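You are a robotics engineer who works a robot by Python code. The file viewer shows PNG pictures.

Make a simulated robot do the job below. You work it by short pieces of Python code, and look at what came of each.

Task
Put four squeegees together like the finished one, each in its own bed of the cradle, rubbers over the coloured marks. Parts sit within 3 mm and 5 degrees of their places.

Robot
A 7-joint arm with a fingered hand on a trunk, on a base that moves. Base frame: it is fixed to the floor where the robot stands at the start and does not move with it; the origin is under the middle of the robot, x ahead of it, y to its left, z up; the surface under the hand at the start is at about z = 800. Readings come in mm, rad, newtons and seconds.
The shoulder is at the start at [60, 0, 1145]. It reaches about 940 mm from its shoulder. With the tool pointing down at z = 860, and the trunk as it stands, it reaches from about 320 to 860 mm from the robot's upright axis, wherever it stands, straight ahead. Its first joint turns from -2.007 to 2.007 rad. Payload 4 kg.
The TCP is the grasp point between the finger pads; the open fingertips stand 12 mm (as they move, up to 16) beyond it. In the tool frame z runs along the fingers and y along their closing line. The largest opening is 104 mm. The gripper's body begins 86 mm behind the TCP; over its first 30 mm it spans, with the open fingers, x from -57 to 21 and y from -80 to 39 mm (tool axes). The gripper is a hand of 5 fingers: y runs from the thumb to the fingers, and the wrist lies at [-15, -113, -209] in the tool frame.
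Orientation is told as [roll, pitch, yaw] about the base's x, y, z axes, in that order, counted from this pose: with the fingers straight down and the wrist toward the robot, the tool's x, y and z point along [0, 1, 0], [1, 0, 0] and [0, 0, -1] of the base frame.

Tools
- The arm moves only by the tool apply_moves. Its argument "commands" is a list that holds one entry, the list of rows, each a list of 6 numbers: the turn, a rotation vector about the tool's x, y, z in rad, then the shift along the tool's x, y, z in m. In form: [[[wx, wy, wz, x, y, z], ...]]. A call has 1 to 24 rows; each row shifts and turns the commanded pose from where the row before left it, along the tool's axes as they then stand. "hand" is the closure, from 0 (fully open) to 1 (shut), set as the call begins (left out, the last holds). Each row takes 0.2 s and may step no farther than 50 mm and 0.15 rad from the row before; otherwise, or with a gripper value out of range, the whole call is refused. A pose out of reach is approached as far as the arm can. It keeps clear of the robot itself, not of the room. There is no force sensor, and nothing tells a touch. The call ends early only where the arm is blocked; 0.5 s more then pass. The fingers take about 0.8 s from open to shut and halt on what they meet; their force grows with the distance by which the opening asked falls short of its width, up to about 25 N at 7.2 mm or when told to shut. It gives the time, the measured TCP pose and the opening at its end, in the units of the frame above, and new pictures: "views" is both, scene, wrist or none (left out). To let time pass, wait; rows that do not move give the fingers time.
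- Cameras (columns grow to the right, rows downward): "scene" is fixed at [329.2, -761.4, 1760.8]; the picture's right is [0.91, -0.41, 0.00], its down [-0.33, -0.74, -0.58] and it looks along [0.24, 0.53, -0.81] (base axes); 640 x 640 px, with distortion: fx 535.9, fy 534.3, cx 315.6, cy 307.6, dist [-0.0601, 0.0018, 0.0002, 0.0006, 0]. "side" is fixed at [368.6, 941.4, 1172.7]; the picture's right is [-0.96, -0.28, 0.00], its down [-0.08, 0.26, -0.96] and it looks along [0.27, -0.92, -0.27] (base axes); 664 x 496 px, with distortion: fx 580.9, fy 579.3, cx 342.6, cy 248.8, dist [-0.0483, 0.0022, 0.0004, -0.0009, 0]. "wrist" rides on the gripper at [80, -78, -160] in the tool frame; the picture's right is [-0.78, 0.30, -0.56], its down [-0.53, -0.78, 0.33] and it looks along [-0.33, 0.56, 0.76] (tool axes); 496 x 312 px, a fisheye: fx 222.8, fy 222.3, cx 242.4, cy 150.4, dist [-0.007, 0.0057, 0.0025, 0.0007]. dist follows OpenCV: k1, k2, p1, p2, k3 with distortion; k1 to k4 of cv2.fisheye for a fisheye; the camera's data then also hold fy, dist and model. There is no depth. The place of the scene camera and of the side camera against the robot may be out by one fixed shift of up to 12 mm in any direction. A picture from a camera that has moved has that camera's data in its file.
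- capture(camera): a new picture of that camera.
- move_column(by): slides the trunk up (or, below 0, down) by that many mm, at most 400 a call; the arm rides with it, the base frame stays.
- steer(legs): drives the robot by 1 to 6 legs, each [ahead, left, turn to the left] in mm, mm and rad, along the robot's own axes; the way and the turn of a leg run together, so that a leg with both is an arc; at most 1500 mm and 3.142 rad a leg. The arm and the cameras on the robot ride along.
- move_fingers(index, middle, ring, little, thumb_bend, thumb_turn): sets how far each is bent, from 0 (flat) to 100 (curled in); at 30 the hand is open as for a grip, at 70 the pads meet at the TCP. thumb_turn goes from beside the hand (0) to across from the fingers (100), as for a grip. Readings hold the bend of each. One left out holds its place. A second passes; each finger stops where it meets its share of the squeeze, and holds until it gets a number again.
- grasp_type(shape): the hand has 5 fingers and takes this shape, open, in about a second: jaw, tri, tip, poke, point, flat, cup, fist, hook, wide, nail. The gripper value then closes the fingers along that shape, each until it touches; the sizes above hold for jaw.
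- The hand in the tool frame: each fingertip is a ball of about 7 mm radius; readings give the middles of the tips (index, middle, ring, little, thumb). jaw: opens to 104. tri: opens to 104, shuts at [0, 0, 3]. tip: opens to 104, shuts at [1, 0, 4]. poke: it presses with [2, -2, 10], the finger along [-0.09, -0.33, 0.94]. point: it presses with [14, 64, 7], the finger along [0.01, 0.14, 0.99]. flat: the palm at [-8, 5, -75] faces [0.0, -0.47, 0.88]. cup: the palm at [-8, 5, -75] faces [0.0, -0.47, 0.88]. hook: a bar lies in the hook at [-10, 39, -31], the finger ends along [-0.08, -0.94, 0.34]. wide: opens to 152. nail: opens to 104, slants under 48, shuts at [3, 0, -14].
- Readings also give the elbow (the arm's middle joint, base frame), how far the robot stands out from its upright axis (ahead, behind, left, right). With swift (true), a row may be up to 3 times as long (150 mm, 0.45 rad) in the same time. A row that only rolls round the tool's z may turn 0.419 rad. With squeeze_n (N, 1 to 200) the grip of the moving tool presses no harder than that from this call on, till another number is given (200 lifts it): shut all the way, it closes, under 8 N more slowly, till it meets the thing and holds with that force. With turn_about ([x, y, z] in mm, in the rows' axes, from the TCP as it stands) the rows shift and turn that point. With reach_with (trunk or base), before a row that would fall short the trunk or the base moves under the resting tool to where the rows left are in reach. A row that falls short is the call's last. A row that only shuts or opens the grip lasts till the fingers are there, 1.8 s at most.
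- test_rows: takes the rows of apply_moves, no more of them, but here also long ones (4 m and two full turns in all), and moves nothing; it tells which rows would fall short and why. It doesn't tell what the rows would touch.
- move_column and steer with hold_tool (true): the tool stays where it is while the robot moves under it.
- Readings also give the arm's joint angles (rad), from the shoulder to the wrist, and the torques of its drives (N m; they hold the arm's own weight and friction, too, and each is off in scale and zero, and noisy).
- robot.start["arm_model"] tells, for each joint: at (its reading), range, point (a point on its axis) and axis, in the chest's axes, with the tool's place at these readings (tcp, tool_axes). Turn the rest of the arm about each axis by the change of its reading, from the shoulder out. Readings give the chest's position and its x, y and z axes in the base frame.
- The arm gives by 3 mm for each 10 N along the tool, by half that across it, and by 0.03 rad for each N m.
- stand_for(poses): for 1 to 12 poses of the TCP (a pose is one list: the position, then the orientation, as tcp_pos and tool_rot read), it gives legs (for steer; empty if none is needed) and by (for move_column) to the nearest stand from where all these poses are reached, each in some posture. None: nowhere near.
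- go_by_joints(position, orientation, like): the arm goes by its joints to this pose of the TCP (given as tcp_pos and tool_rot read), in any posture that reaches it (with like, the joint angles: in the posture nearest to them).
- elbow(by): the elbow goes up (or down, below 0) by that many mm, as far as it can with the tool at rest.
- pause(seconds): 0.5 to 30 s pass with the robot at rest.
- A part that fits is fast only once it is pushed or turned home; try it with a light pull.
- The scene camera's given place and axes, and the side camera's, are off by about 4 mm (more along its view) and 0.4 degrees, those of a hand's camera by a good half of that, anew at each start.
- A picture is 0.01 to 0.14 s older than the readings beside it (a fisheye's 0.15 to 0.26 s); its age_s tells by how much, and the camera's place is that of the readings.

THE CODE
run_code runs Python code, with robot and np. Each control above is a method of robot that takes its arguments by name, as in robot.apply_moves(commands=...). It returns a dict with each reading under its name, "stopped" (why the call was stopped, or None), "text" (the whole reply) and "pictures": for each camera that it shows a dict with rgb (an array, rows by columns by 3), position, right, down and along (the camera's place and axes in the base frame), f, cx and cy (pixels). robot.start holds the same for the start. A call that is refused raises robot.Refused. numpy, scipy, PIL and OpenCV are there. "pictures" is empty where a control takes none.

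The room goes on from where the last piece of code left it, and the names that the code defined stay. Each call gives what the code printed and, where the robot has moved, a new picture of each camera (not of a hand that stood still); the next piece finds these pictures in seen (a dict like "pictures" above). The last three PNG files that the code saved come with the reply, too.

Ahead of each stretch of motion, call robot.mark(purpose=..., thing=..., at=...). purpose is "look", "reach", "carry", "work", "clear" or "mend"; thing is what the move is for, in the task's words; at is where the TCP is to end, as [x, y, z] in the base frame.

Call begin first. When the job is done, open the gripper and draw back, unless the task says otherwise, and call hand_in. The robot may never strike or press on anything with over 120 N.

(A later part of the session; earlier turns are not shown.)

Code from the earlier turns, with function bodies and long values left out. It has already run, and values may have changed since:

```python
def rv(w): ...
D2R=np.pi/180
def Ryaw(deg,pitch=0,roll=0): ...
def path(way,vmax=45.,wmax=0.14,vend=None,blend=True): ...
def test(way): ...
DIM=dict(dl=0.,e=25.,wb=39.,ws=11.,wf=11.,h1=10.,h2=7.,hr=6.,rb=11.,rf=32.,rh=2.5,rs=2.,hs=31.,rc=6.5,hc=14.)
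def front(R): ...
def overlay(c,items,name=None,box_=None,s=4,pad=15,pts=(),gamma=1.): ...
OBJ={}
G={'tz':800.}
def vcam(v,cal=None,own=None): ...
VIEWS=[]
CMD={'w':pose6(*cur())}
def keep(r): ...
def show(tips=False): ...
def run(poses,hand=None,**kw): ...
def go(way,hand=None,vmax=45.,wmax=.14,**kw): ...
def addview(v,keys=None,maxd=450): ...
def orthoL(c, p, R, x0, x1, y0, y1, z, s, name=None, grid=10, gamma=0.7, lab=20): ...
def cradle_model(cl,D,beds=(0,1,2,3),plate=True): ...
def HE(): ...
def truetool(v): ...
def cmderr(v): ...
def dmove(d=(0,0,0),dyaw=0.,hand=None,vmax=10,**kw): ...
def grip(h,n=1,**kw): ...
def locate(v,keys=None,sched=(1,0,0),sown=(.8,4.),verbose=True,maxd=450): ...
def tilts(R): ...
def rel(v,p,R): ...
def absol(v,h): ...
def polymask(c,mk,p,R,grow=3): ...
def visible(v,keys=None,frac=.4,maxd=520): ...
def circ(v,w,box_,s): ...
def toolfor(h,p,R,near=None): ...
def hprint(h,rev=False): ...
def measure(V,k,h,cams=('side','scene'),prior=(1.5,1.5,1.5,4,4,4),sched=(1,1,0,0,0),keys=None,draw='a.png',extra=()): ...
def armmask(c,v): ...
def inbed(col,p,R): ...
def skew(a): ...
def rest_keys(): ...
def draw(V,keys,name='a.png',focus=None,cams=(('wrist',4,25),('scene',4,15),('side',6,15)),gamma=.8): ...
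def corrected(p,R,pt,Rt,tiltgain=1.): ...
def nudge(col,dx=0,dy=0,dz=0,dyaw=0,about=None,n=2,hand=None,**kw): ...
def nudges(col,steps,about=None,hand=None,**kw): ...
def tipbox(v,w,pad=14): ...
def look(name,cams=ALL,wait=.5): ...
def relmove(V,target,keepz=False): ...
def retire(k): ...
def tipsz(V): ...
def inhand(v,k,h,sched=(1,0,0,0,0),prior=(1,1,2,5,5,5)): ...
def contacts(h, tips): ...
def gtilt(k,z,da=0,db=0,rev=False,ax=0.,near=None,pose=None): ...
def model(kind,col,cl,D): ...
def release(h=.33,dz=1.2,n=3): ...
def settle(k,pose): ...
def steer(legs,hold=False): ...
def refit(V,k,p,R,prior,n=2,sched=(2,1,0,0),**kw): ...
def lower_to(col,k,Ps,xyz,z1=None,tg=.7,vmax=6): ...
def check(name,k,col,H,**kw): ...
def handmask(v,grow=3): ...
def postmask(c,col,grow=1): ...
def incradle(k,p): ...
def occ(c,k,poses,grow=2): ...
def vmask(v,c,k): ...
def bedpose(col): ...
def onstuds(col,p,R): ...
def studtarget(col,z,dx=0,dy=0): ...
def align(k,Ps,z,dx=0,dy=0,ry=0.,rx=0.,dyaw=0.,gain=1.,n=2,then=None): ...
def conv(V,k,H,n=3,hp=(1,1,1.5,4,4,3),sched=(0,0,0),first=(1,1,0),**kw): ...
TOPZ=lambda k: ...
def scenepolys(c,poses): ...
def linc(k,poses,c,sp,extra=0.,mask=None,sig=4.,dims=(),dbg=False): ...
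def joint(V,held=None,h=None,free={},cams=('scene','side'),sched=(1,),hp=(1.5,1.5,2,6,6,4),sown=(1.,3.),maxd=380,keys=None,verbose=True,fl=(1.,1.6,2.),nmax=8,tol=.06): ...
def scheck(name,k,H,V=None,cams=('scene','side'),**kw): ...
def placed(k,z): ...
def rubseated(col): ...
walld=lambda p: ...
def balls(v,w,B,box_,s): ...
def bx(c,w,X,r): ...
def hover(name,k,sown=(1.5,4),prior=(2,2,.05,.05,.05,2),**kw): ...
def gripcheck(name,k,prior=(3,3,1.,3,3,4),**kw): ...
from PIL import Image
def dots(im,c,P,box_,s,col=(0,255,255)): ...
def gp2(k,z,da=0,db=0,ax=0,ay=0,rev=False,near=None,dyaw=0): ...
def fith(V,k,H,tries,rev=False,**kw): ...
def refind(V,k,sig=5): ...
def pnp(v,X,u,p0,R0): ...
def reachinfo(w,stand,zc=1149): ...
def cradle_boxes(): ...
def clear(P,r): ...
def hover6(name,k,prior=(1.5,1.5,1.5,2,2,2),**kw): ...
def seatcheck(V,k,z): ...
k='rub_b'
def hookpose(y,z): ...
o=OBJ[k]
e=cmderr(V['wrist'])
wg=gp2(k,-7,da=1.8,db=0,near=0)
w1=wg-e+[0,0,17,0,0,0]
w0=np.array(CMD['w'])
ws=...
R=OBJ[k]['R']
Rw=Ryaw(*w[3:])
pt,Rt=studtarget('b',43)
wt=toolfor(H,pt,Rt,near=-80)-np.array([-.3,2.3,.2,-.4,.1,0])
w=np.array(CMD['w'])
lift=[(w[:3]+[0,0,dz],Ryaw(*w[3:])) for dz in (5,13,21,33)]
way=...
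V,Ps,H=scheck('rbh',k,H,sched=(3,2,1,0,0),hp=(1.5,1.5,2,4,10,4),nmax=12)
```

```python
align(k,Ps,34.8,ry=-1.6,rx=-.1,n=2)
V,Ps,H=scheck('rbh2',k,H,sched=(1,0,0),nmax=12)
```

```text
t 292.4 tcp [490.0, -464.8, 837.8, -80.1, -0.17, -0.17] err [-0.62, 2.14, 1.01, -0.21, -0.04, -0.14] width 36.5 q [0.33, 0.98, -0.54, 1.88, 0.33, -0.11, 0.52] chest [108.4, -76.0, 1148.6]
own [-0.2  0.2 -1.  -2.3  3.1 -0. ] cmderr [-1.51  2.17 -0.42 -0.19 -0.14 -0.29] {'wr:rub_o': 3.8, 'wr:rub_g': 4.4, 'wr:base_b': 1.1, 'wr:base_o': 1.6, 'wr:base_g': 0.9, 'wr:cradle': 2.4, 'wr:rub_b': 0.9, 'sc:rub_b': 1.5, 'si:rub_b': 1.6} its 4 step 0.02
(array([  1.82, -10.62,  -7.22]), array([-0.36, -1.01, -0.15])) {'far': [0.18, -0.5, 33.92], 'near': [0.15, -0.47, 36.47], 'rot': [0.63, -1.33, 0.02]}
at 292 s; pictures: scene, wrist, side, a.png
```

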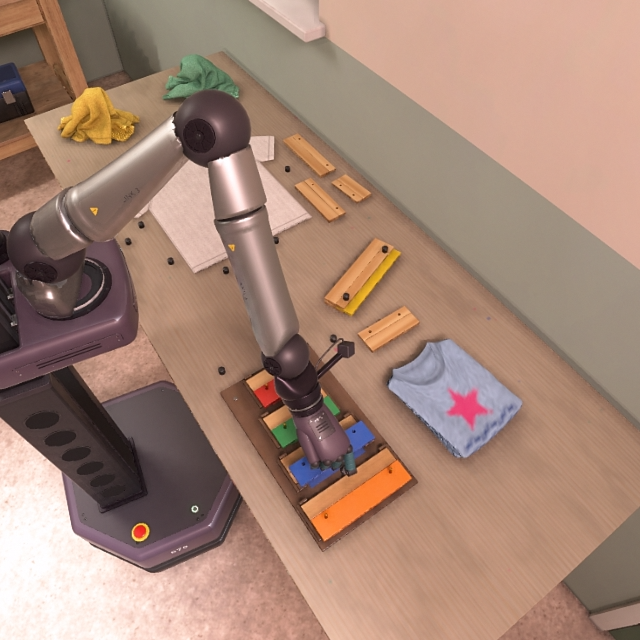

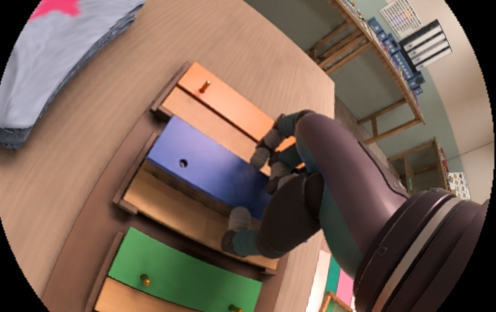

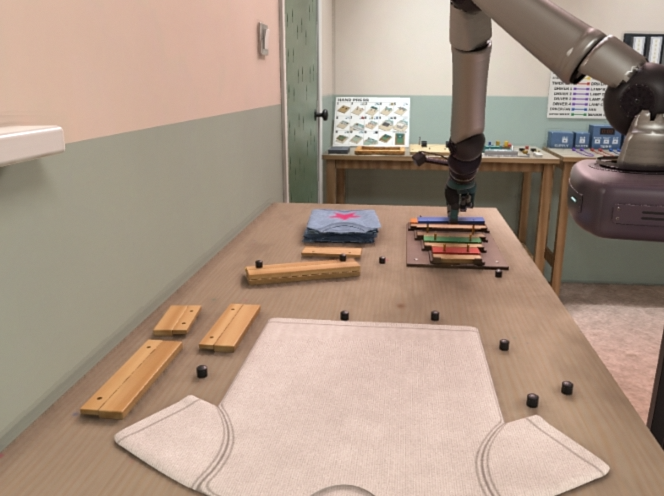

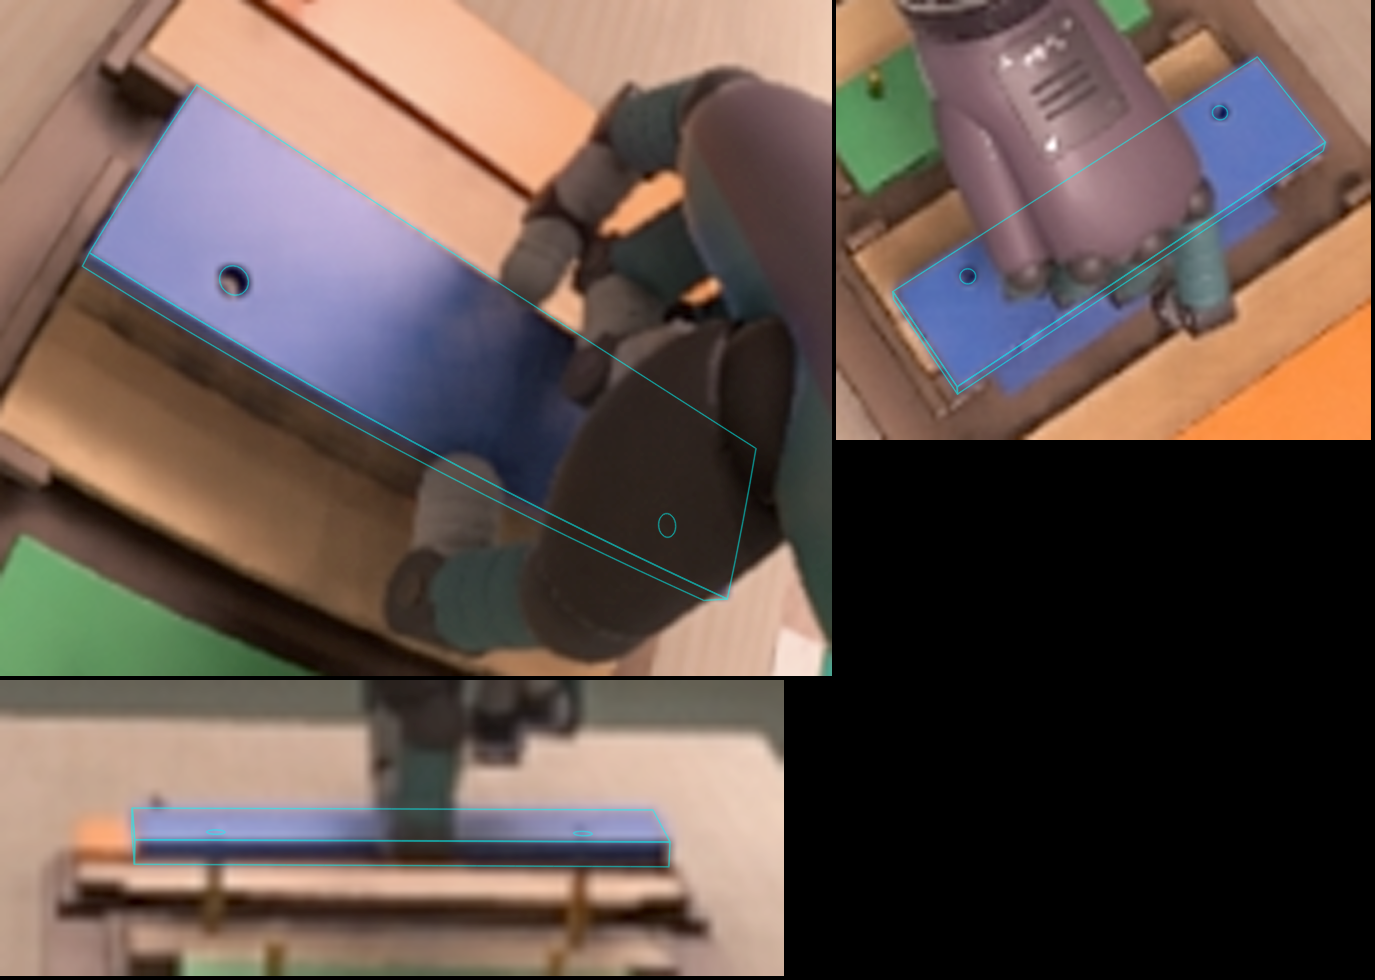

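```python
nudges('b',[(-.2,.45,-1.5),(-.2,.45,-3.5),(-.2,.45,-6),(-.2,.45,-9)])
V,Ps,H=scheck('rbh3',k,H,sched=(2,1,0,0),hp=(1.5,1.5,2,4,10,4),nmax=12)
```

```text
t 294.0 tcp [489.5, -465.2, 827.9, -80.1, -0.17, -0.17] err [-1.4, 2.15, 0.11, -0.21, -0.04, -0.14] width 36.5 q [0.34, 1.0, -0.52, 1.87, 0.34, -0.13, 0.52] chest [108.4, -76.1, 1148.6]
own [-0.2  0.5 -0.4 -2.9  1.3  0.3] cmderr [-1.84  2.09  0.29 -0.24 -0.26 -0.21] {'wr:rub_o': 5.8, 'wr:rub_g': 2.7, 'wr:base_b': 2.1, 'wr:base_o': 3.7, 'wr:base_g': 2.2, 'wr:cradle': 2.2, 'wr:rub_b': 1.6, 'sc:rub_b': 1.6, 'si:rub_b': 1.9} its 14 step 0.04
(array([  2.11, -10.9 ,  -7.68]), array([-0.36,  3.62,  0.15])) {'far': [0.11, -0.02, 30.58], 'near': [-0.08, -0.59, 24.12], 'rot': [0.76, 3.37, -0.32]}
at 294 s; pictures: scene, wrist, side, a.png
```

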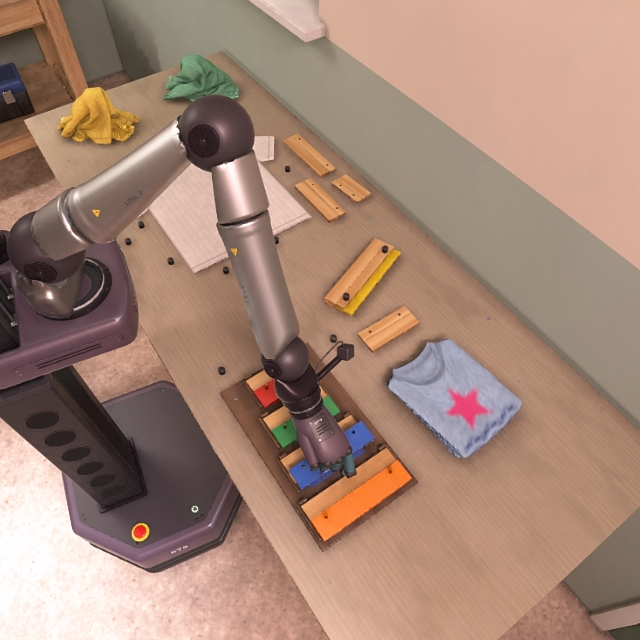

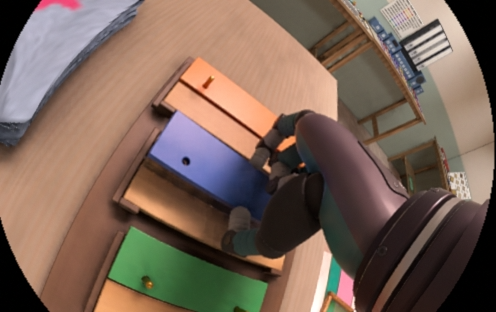

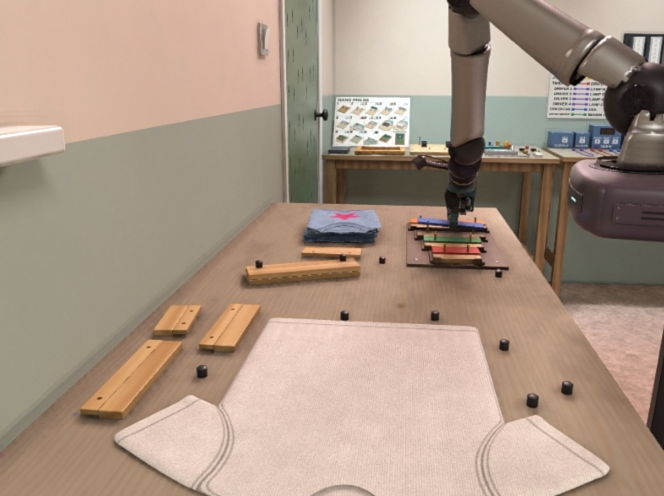

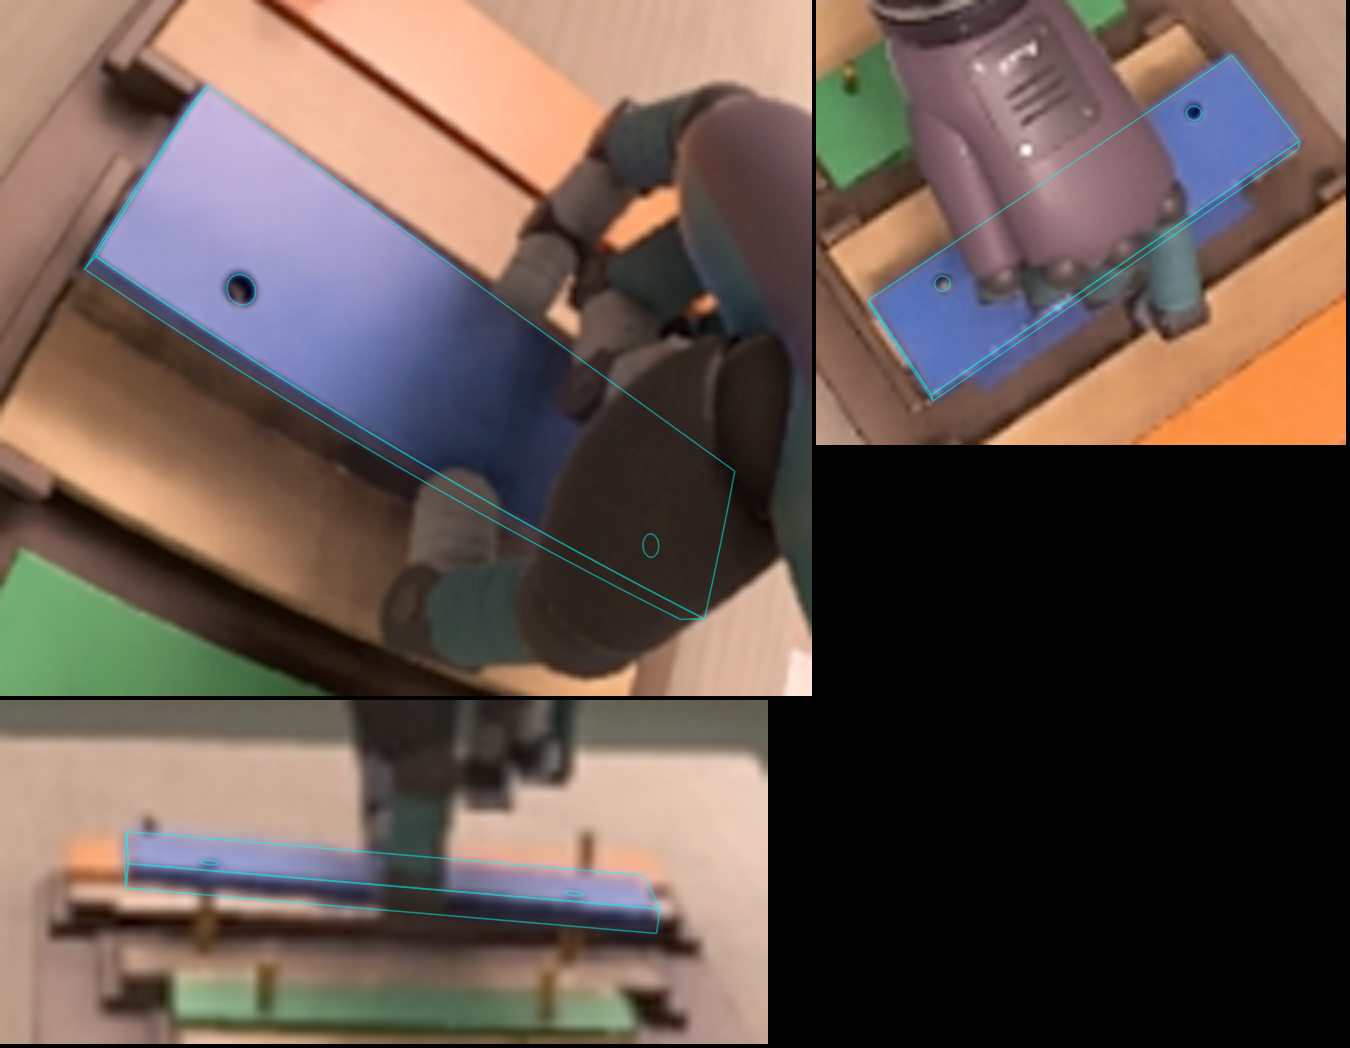

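```python
def views(name): return {c:[u for u in VIEWS if u['name']==name+c[:2]][-1] for c in ('wrist','scene','side')}
for nm,h in (('rbh2',(np.array([1.82,-10.62,-7.22]),rv(np.array([-.36,-1.01,-.15])*D2R)@np.diag([-1,1,-1.]))),('rbh3',H)):
    U=views(nm);P=joint(U,k,h,free={'base_b':[1,1,.05,.05,.05,.6],'base_g':[1,1,.05,.05,.05,.6],'rub_g':[1,1,1,.05,.05,.6],'base_o':[1,1,.05,.05,.05,.6],'rub_o':[1,1,1,.05,.05,.6]},sched=(0,0),nmax=12)
    o=OBJ['base_b'];keepb=(o['p'],o['R']);print('base moved',(o['R'].T@(P['base_b'][0]-o['p'])).round(2),round(front(P['base_b'][1])-front(o['R']),2))
    o['p'],o['R']=P['base_b'];print(onstuds('b',*P[k]));o['p'],o['R']=keepb
U=views('rrd');P=joint(U,free={'base_b':[1,1,.05,.05,.05,.6]},sched=(0,0),nmax=12);print('base moved',(o['R'].T@(P['base_b'][0]-o['p'])).round(2),round(front(P['base_b'][1])-front(o['R']),2))
Image.fromarray(overlay(vcam(V['wrist']),[],box_=np.array([176,151,196,171]),s=30,gamma=.7)).save('b.png')
```

```text
own [-0.3  0.4 -0.9 -2.2  3.9  0.8] cmderr [-1.58  2.36 -0.35 -0.15 -0.13 -0.34] {'wr:rub_o': 2.2, 'wr:rub_g': 2.0, 'wr:base_b': 2.2, 'wr:base_o': 0.6, 'wr:base_g': 2.7, 'wr:cradle': 1.4, 'wr:rub_b': 0.8, 'sc:rub_b': 1.4, 'sc:base_b': 2.0, 'sc:base_g': 4.6, 'sc:rub_g': 0.7, 'sc:base_o': 3.7, 'sc:rub_o': 1.7, 'si:rub_b': 1.3, 'si:base_b': 0.7, 'si:base_g': 0.8, 'si:rub_g': 1.4, 'si:base_o': 0.9, 'si:rub_o': 0.7} its 10 step 0.05
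base moved [ 0.13 -0.08  0.  ] 0.0
{'far': [0.07, -0.64, 33.76], 'near': [0.04, -0.46, 36.32], 'rot': [0.56, -1.33, 0.1]}
own [-0.5  1.2 -0.4 -3.4  0.3  1.5] cmderr [-2.16  2.77  0.31 -0.17 -0.29 -0.16] {'wr:rub_o': 2.1, 'wr:rub_g': 1.9, 'wr:base_b': 4.7, 'wr:base_o': 6.3, 'wr:base_g': 1.4, 'wr:cradle': 2.0, 'wr:rub_b': 2.0, 'sc:rub_b': 1.6, 'sc:base_b': 2.4, 'sc:base_g': 4.4, 'sc:rub_g': 1.1, 'sc:base_o': 2.9, 'sc:rub_o': 1.8, 'si:rub_b': 2.4, 'si:base_b': 1.4, 'si:base_g': 1.6, 'si:rub_g': 1.7, 'si:base_o': 2.5, 'si:rub_o': 0.7} its 12 step 0.39
base moved [ 0.14 -0.08  0.  ] -0.02
{'far': [0.02, -0.56, 30.68], 'near': [-0.19, -0.7, 23.87], 'rot': [1.01, 3.55, -0.1]}
own [-0.5  1.5 -1.1  4.3 -4.8 -1.2] cmderr [-0.6   2.61  0.08 -0.53  0.07  0.01] {'wr:top_g': 4.1, 'wr:rub_r': 5.0, 'wr:rub_g': 4.7, 'wr:base_b': 1.2, 'wr:base_g': 6.3, 'wr:base_r': 2.3, 'wr:cap_6': 3.0, 'wr:cradle': 2.2, 'sc:base_b': 1.7, 'si:base_b': 1.9} its 3 step 0.03
base moved [-0.07  0.17  0.01] -0.13
at 294 s; pictures: b.png
```

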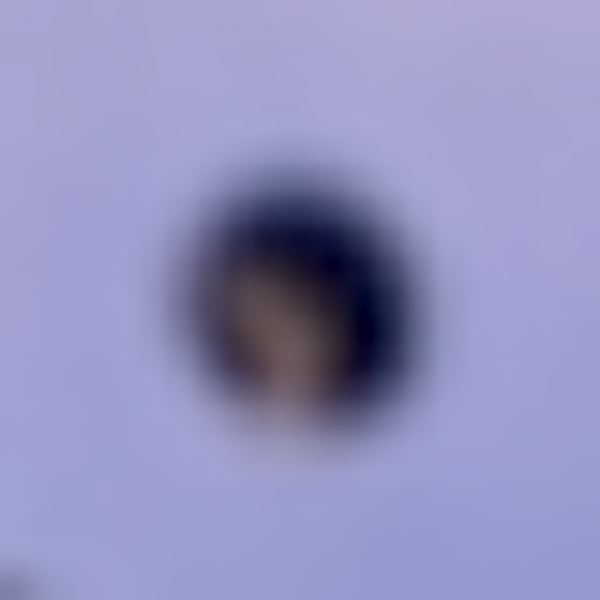

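```python
nudges('b',[(0,.3,-.3,-.15),(0,.5,-1,-.3),(0,.7,-2,-.4),(0,.7,-3,-.4)],about=np.array(CMD['w'][:3]))
V,Ps,H=scheck('rbh4',k,H,sched=(2,1,0,0),hp=(1.5,1.5,2,4,10,4),nmax=12)
```

```text
t 295.5 tcp [489.4, -466.1, 824.9, -80.56, -0.11, -0.11] err [-1.62, 1.94, 0.11, -0.27, 0.02, -0.08] width 36.2 q [0.33, 1.02, -0.53, 1.86, 0.34, -0.12, 0.53] chest [108.5, -76.0, 1148.6]
own [-0.3 -0.2  0.2  0.3 -1.6  0. ] cmderr [-1.36  3.25 -0.32 -0.23  0.05 -0.12] {'wr:rub_o': 2.6, 'wr:rub_g': 2.5, 'wr:base_b': 1.1, 'wr:base_o': 1.4, 'wr:base_g': 2.1, 'wr:cradle': 1.6, 'wr:rub_b': 1.6, 'sc:rub_b': 2.6, 'si:rub_b': 3.9} its 14 step 0.2
(array([ 1.63, -9.35, -4.59]), array([-1.07, -3.2 , -0.05])) {'far': [-0.13, 1.47, 17.5], 'near': [-0.32, 0.42, 23.91], 'rot': [1.14, -3.35, -0.51]}
at 296 s; pictures: scene, wrist, side, a.png
```

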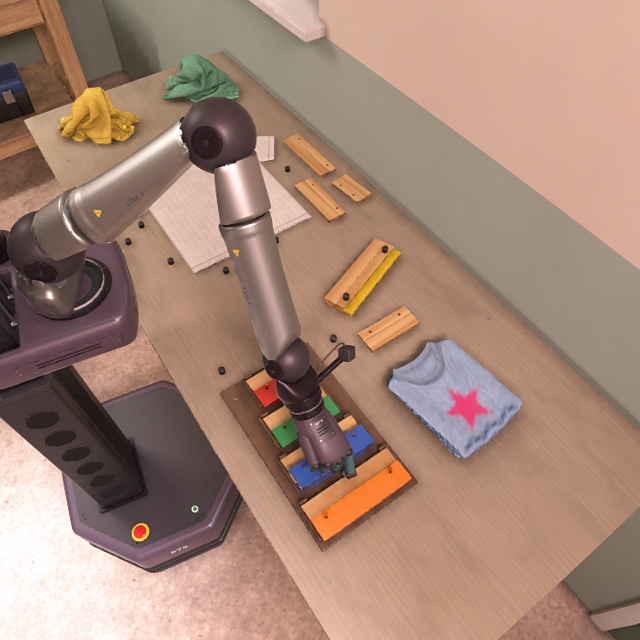

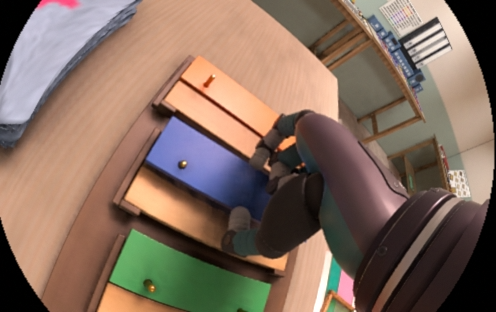

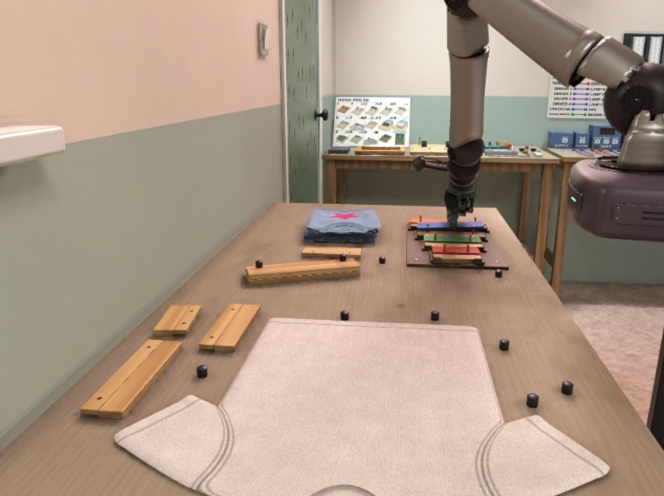

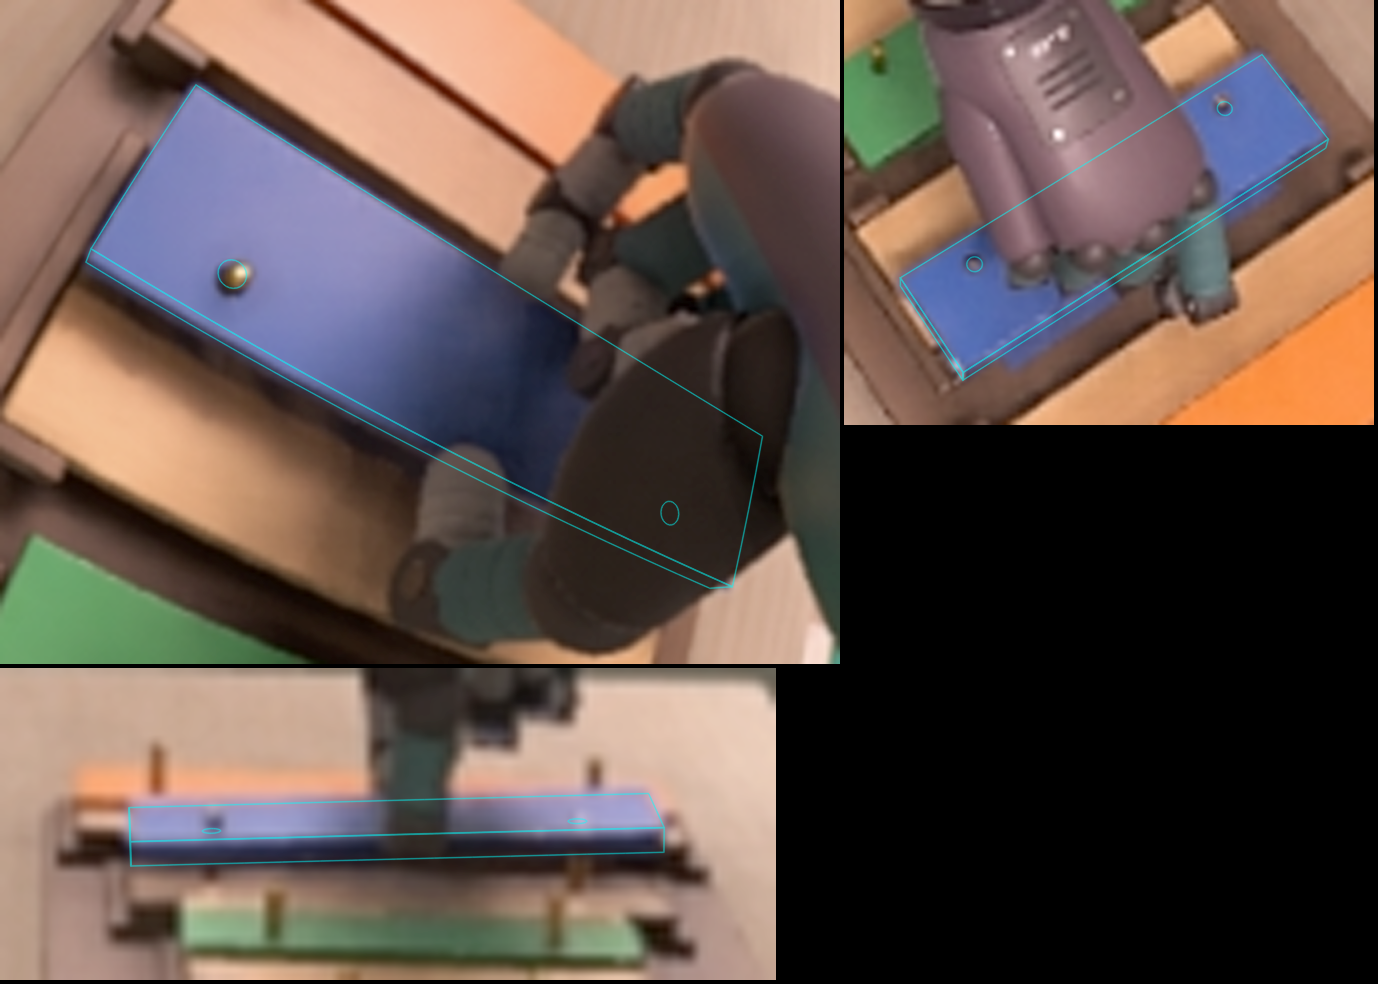

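```python
nudges('b',[(0,-.3,-3,.2),(0,-.4,-7,.25),(0,-.4,-10.5,.25),(0,-.4,-12,.25)],about=np.array(CMD['w'][:3]))
robot.mark(purpose='clear',thing='blue rubber',at=[490,-465,848])
w=np.array(CMD['w']);run([(w[:3]+[0,0,dz],Ryaw(*w[3:])) for dz in (0,.5,6,20,34)],hand=1-48/104)
V=look('rbd');show();Ps=seatcheck(V,k,7.8)
Hs=(np.array([0,14.9,11.]),np.diag([-1,1,-1.]));Hr=(np.array([0,-14.9,11.]),np.diag([1,-1,-1.]))
st=(105.5,-79.6,0)
for col in 'gr':
    for h,n in ((Hs,-80),(Hr,100)):
        w=toolfor(h,*studtarget(col,16),near=n);print(col,w.round(0),reachinfo(w,st))
print(reachinfo(gp2('top_g',11,rev=True,near=-80),st),reachinfo(gp2('top_g',11,near=100),st))
```

```text
t 299.2 tcp [490.8, -465.4, 846.4, -80.56, -0.06, -0.17] err [-0.15, 2.25, -0.39, -0.52, 0.08, -0.14] width 48.2 q [0.31, 0.96, -0.56, 1.88, 0.34, -0.08, 0.52] chest [108.4, -76.0, 1148.6]
own [-0.5  0.1 -0.7 -1.4  1.3  0.1] cmderr [-0.96  2.24 -0.93 -0.52 -0.11 -0.26] {'wr:rub_b': 1.1, 'wr:rub_o': 3.2, 'wr:rub_g': 5.6, 'wr:base_b': 2.4, 'wr:base_o': 6.7, 'wr:base_g': 2.2, 'wr:cradle': 2.7, 'sc:rub_b': 1.2, 'sc:base_b': 2.1, 'si:rub_b': 2.7, 'si:base_b': 2.1} its 12 step 0.06
{'far': [-0.07, 0.3, 7.9], 'near': [-0.07, 0.06, 8.21], 'rot': [0.41, -0.16, -0.12]} (array([ 1.12, -0.57, -0.  ]), array([-0.01, -0.01,  0.12]))
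g [ 472. -353.  835.  -80.    0.    0.] (np.float64(0.51), [-0.1, 1.01, -0.7, 2.14, 0.07, -0.17, 1.1])
g [ 472. -353.  835.  100.    0.    0.] (np.float64(0.63), [1.33, 1.22, 0.76, 1.46, -0.38, 1.24, -2.29])
r [ 456. -265.  835.  -80.    0.    0.] (np.float64(0.36), [-0.44, 1.02, -0.74, 2.3, 0.19, -0.15, 1.23])
r [ 456. -265.  835.  100.    0.    0.] (np.float64(0.63), [1.33, 1.16, 0.8, 1.74, -0.39, 1.03, -2.16])
(np.float64(1.31), [-0.4, 1.37, -0.88, 1.35, 0.39, 0.57, 1.23]) (np.float64(0.54), [0.56, 1.5, 0.45, 0.58, 0.06, 1.47, -2.2])
at 299 s; pictures: scene, wrist, side, a.png
```

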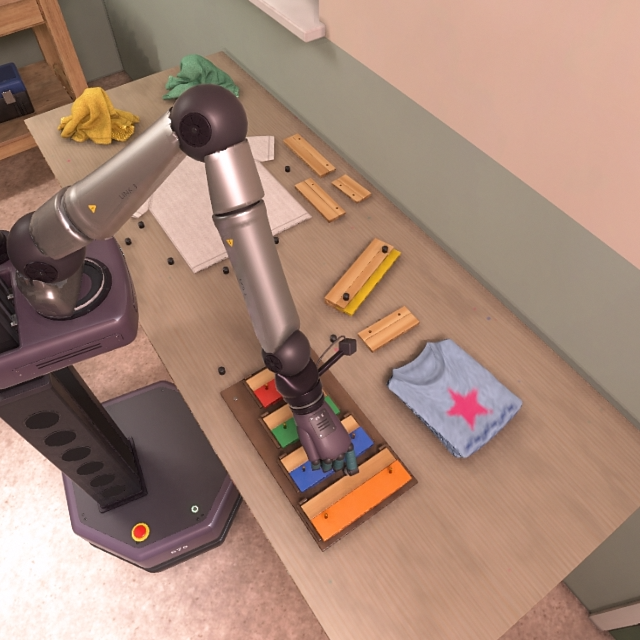

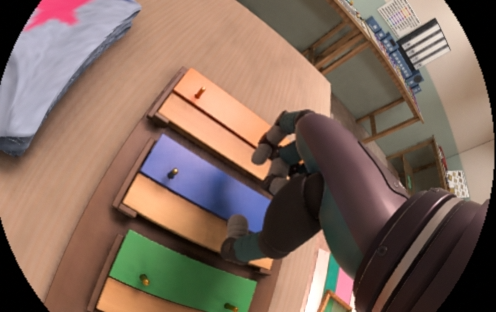

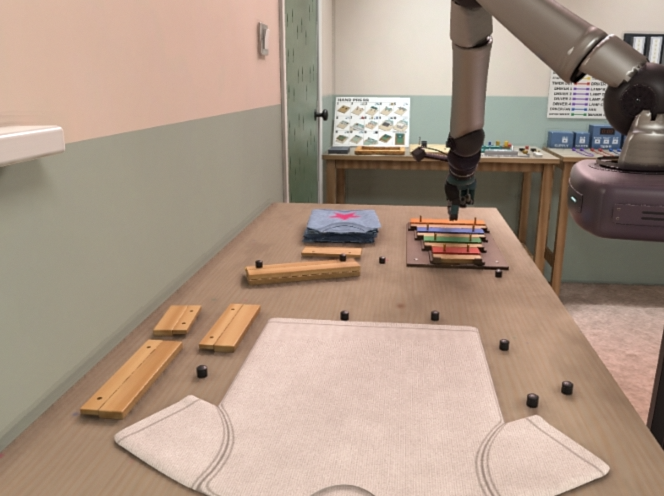

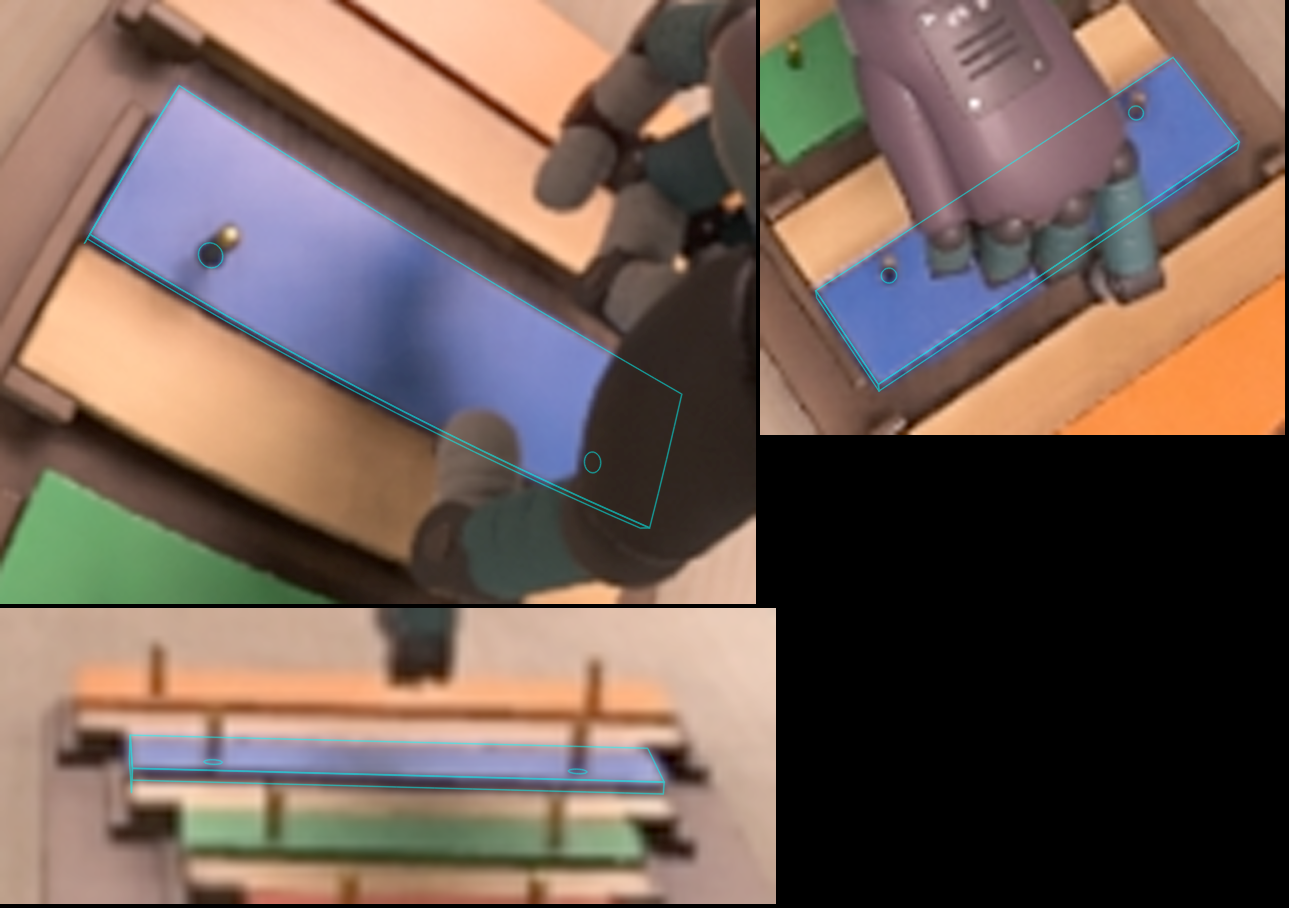

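```python
for c_ in 'rgbo': OBJ['rub_'+c_]['dz']=DIM['pt']+8.0;OBJ['rub_'+c_]['p'][2]=G['tz']+DIM['pt']+8.0
k='top_g'
wg=gp2(k,11.5,rev=True,near=-80);print(wg.round(1))
wh=wg+[0,0,46,0,0,0]
robot.mark(purpose='reach',thing='green squeegee top half',at=[float(x) for x in wg[:3]])
go([[520,-435,878,-80,0,0],[700,-275,878,-80,0,0],list(wh)],hand=1-70/104,squeeze_n=12)
keep(robot.grasp_type(shape='tri'))
def hover(name,k,sown=(1.5,4),prior=(2,2,.05,.05,.05,2),wait=.5,rev=False,**kw):
    V=look(name,wait=wait);show(True);Ps=joint(V,free={k:list(prior)},sown=sown,**{'sched':(2,1,0),'nmax':12,**kw});o=OBJ[k]
    print('moved',(Ps[k][0]-o['p']).round(2),round(front(Ps[k][1])-front(o['R']),2),'tips over table',tipsz(V),'tips in part',contacts(rel(V['wrist'],*Ps[k]),V['wrist']['tips']))
    settle(k,Ps[k]);draw(V,[k]);return V
V=hover('a14',k,wait=0)
```

```text
[ 727.3 -250.6  813.   -80.2    0.     0. ]
t 303.2 tcp [728.0, -249.6, 858.2, -80.56, -0.17, -0.17] err [0.74, 1.04, -0.76, -0.39, -0.17, -0.17] width 95.9 q [-0.43, 1.29, -0.94, 1.4, 0.43, 0.62, 1.15] chest [109.4, -76.2, 1148.8]
  bend [31.0, 34.0, 95.0, 96.0, 33.0, 98.0] tips [[8.2, 57.3, 3.4], [-9.7, 53.4, 3.6], [-24.8, -7.2, -56.3], [-36.1, -8.5, -61.9], [0.2, -59.0, 2.9]] tau [-1.19, -18.56, -7.88, -4.75, -0.57, -0.53, -0.3]
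own [ 0.5 -0.2  0.7  4.5 -3.4 -1.9] cmderr [ 0.23  0.41  0.79 -0.52  0.01 -0.08] {'wr:top_g': 2.0, 'wr:cap_6': 1.7, 'sc:top_g': 0.8, 'si:top_g': 1.8} its 5 step 0.05
moved [ 0.41 -0.21 -0.01] -0.11 tips over table [54.9 54.7 55.4] tips in part [[7.7, -71.6, 54.9], [-10.1, -67.6, 54.7], [0.6, 44.7, 55.4]]
at 303 s; pictures: scene, wrist, side, a.png
```

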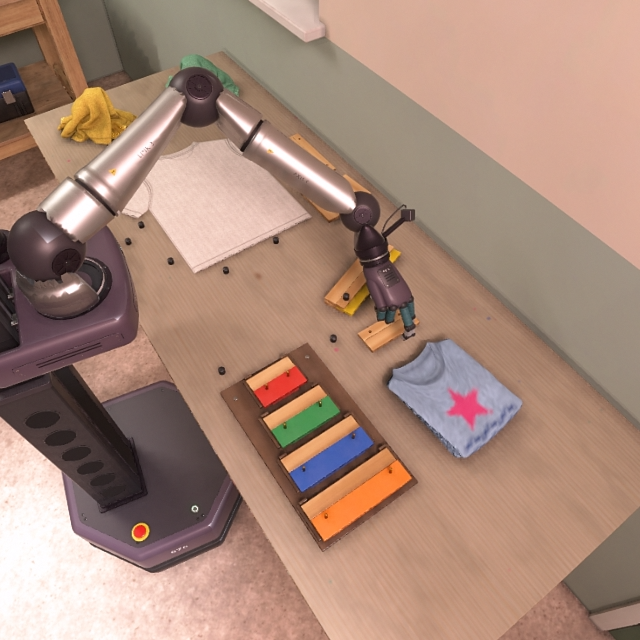

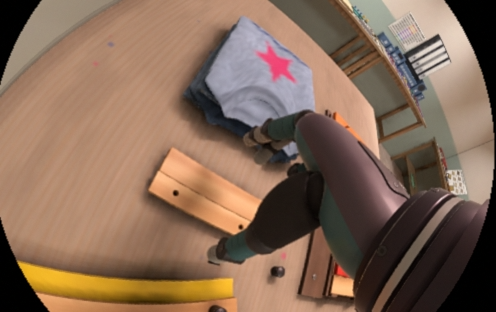

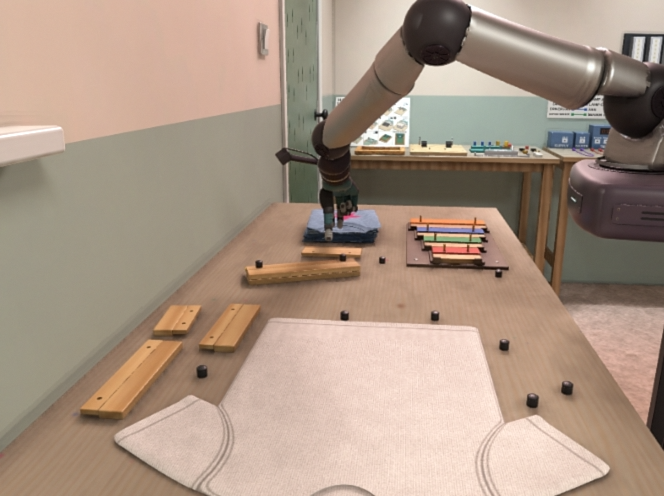

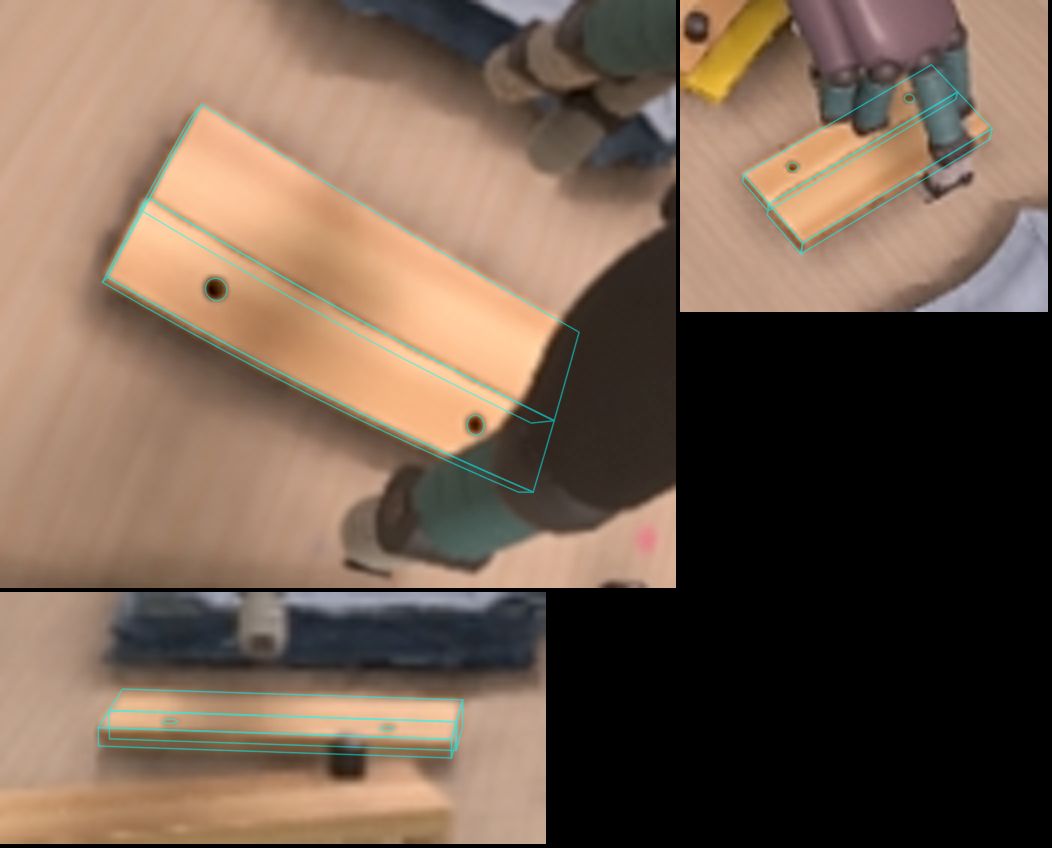

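```python
def descend(V,wg,hand,sq=None,ez=None):
    e=cmderr(V['wrist'])
    if ez is not None:e[2]=ez
    w0=np.array(CMD['w']);w1=wg-e;d=w1-w0;h=abs(d[2]);ws=[]
    zs=[.06,.25,.5,.74,.9,1] if h>30 else [.2,.55,.85,1]
    for s in zs: t=min(1,s*1.6);x=w0+d*t;x[2]=w0[2]+d[2]*s;ws.append(x)
    return run([(x[:3],Ryaw(*x[3:])) for x in ws],hand=hand,**({} if sq is None else dict(squeeze_n=sq)))
wg=gp2(k,11.6,rev=True,ax=-.8,near=-80)
descend(V,wg,1-60/104,12)
V=hover('a15',k,sched=(1,0))
```

```text
t 305.5 tcp [726.7, -251.0, 812.7, -80.04, -0.86, -0.29] err [-0.71, 0.27, 0.42, -0.29, -0.05, -0.36] width 59.8 q [-0.43, 1.39, -0.93, 1.36, 0.47, 0.56, 1.18] chest [109.3, -74.7, 1147.5]
  bend [47.0, 47.0, 95.0, 96.0, 47.0, 100.0] tips [[8.7, 36.5, 4.5], [-9.0, 36.7, 4.3], [-24.8, -7.2, -56.3], [-37.1, -8.4, -62.1], [-0.6, -37.9, 2.9]] tau [-1.36, -18.52, -7.6, -4.14, -0.49, -0.48, -0.31]
own [ 0.3  0.1  1.1  1.2 -4.6  1.6] cmderr [-0.78  0.17  0.78 -0.34 -0.01 -0.01] {'wr:top_g': 1.3, 'wr:cap_6': 1.7, 'sc:top_g': 0.7, 'si:top_g': 2.2} its 5 step 0.05
moved [-0.21  0.12 -0.01] 0.11 tips over table [7.6 7.8 8.1] tips in part [[7.9, -51.7, 7.6], [-9.8, -51.9, 7.8], [-1.5, 22.7, 8.2]]
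at 305 s; pictures: scene, wrist, side, a.png
```

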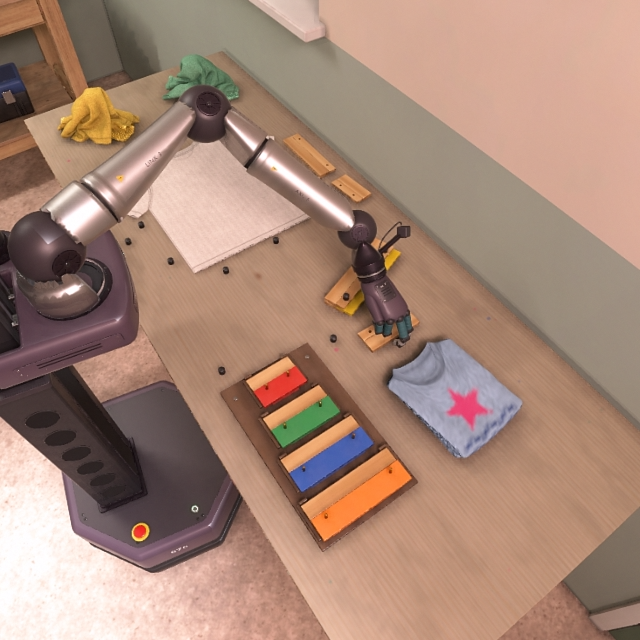

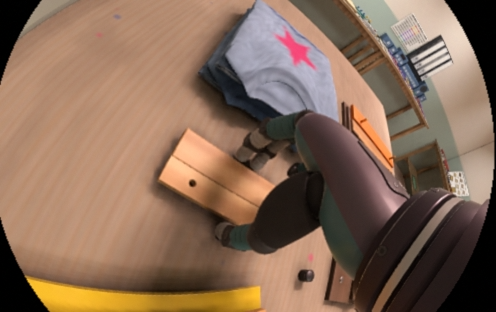

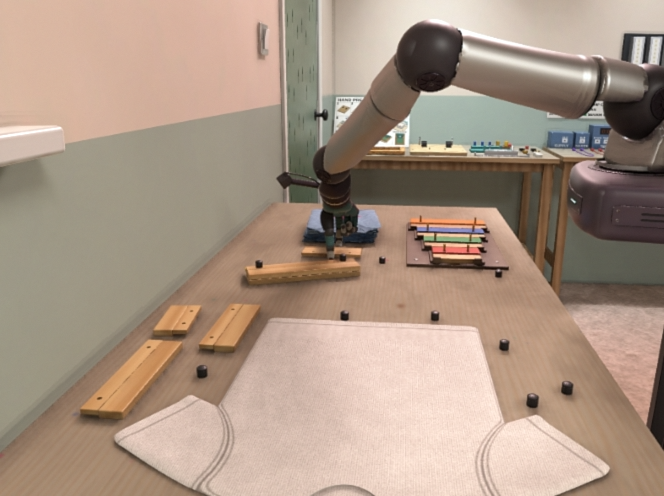

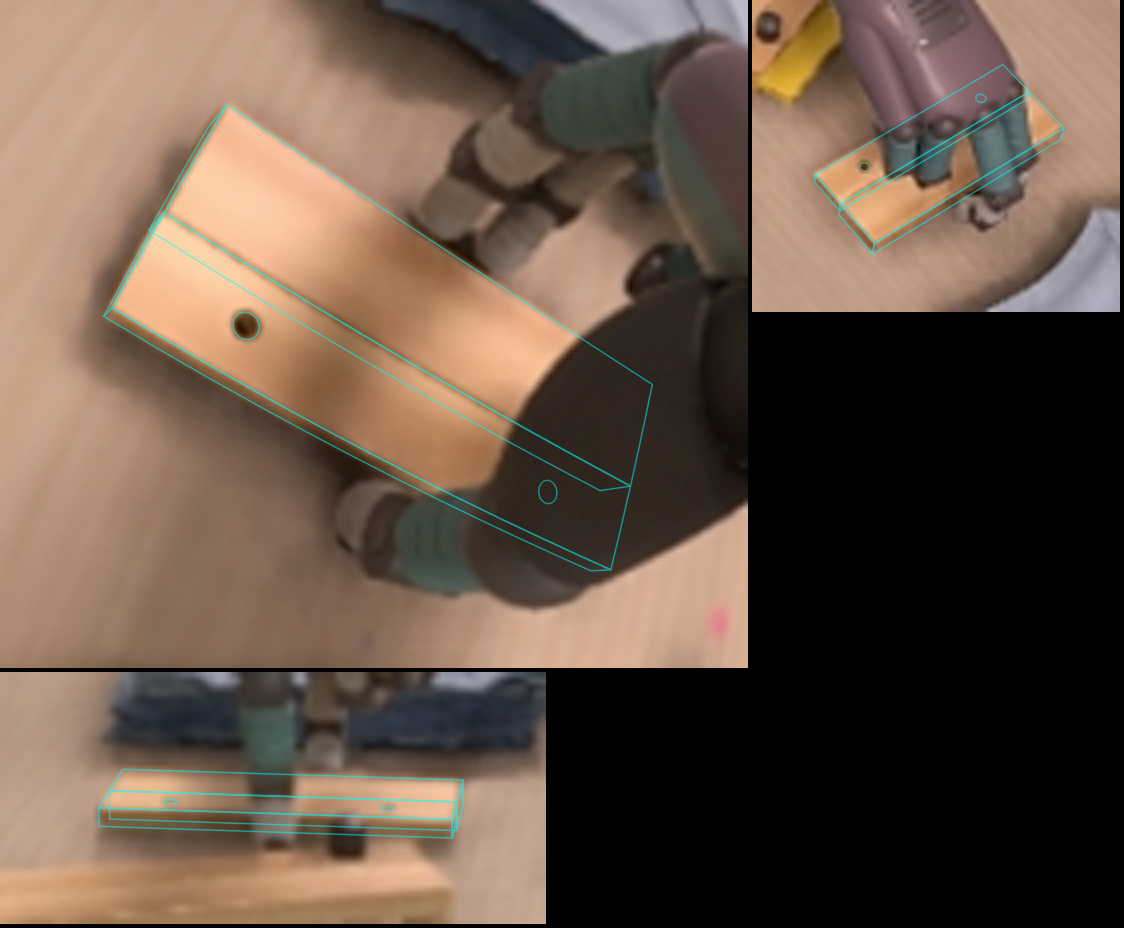

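```python
H=rel(V['wrist'],OBJ[k]['p'],OBJ[k]['R'])
r=grip(1,squeeze_n=12);show(True);assert 45<r['gripper_width']<52
retire(k)
robot.mark(purpose='carry',thing='green squeegee top half',at=[float(x) for x in toolfor(H,*studtarget('g',15.7),near=100)[:3]])
w=np.array(CMD['w']);run([(w[:3]+[0,0,dz],Ryaw(*w[3:])) for dz in (4,11,19,26)])
V=look('tgl');show(True)
Ps=joint(V,k,H,sched=(2,1,0,0),hp=(2,2,2,5,5,4),nmax=12);H=rel(V['wrist'],*Ps[k]);print(hprint(H,True),tilts(Ps[k][1]),contacts(H,V['wrist']['tips']));draw(V,[k])
```

```text
t 306.9 tcp [726.7, -250.8, 812.7, -80.04, -0.86, -0.29] err [-0.71, 0.47, 0.42, -0.29, -0.05, -0.36] width 46.6 q [-0.43, 1.39, -0.93, 1.36, 0.47, 0.57, 1.18] chest [109.3, -74.6, 1147.5]
  bend [53.0, 53.0, 99.0, 100.0, 52.0, 100.0] tips [[9.3, 29.3, 2.9], [-9.1, 28.7, 3.6], [-24.5, -7.4, -60.5], [-35.9, -8.0, -66.2], [0.1, -33.0, 3.0]] tau [-0.87, -18.31, -7.81, -3.85, -0.57, -0.47, -0.33]
t 308.8 tcp [727.1, -250.5, 837.6, -80.04, -0.86, -0.29] err [-0.31, 0.77, -0.68, -0.29, -0.05, -0.36] width 46.6 q [-0.44, 1.34, -0.94, 1.39, 0.45, 0.59, 1.16] chest [109.4, -74.7, 1147.5]
  bend [53.0, 53.0, 100.0, 100.0, 52.0, 100.0] tips [[9.3, 29.3, 2.9], [-9.1, 28.7, 3.6], [-25.4, -5.5, -66.1], [-37.0, -5.4, -71.1], [0.1, -33.0, 3.0]] tau [-0.97, -18.73, -7.97, -4.4, -0.58, -0.53, -0.31]
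own [ 0.3  0.5  0.3  1.7  1.3 -1.5] cmderr [ 0.18  0.13  0.53 -0.5   0.01 -0.34] {'wr:cap_6': 1.4, 'wr:top_g': 1.8, 'sc:top_g': 1.6, 'si:top_g': 2.2} its 14 step 0.03
(array([  0.67, -16.55,  11.57]), array([0.85, 0.7 , 0.23])) [0.44 0.05] [[8.9, -45.7, 9.2], [-9.5, -45.2, 8.8], [-0.5, 16.6, 8.3]]
at 309 s; pictures: scene, wrist, side, a.png
```

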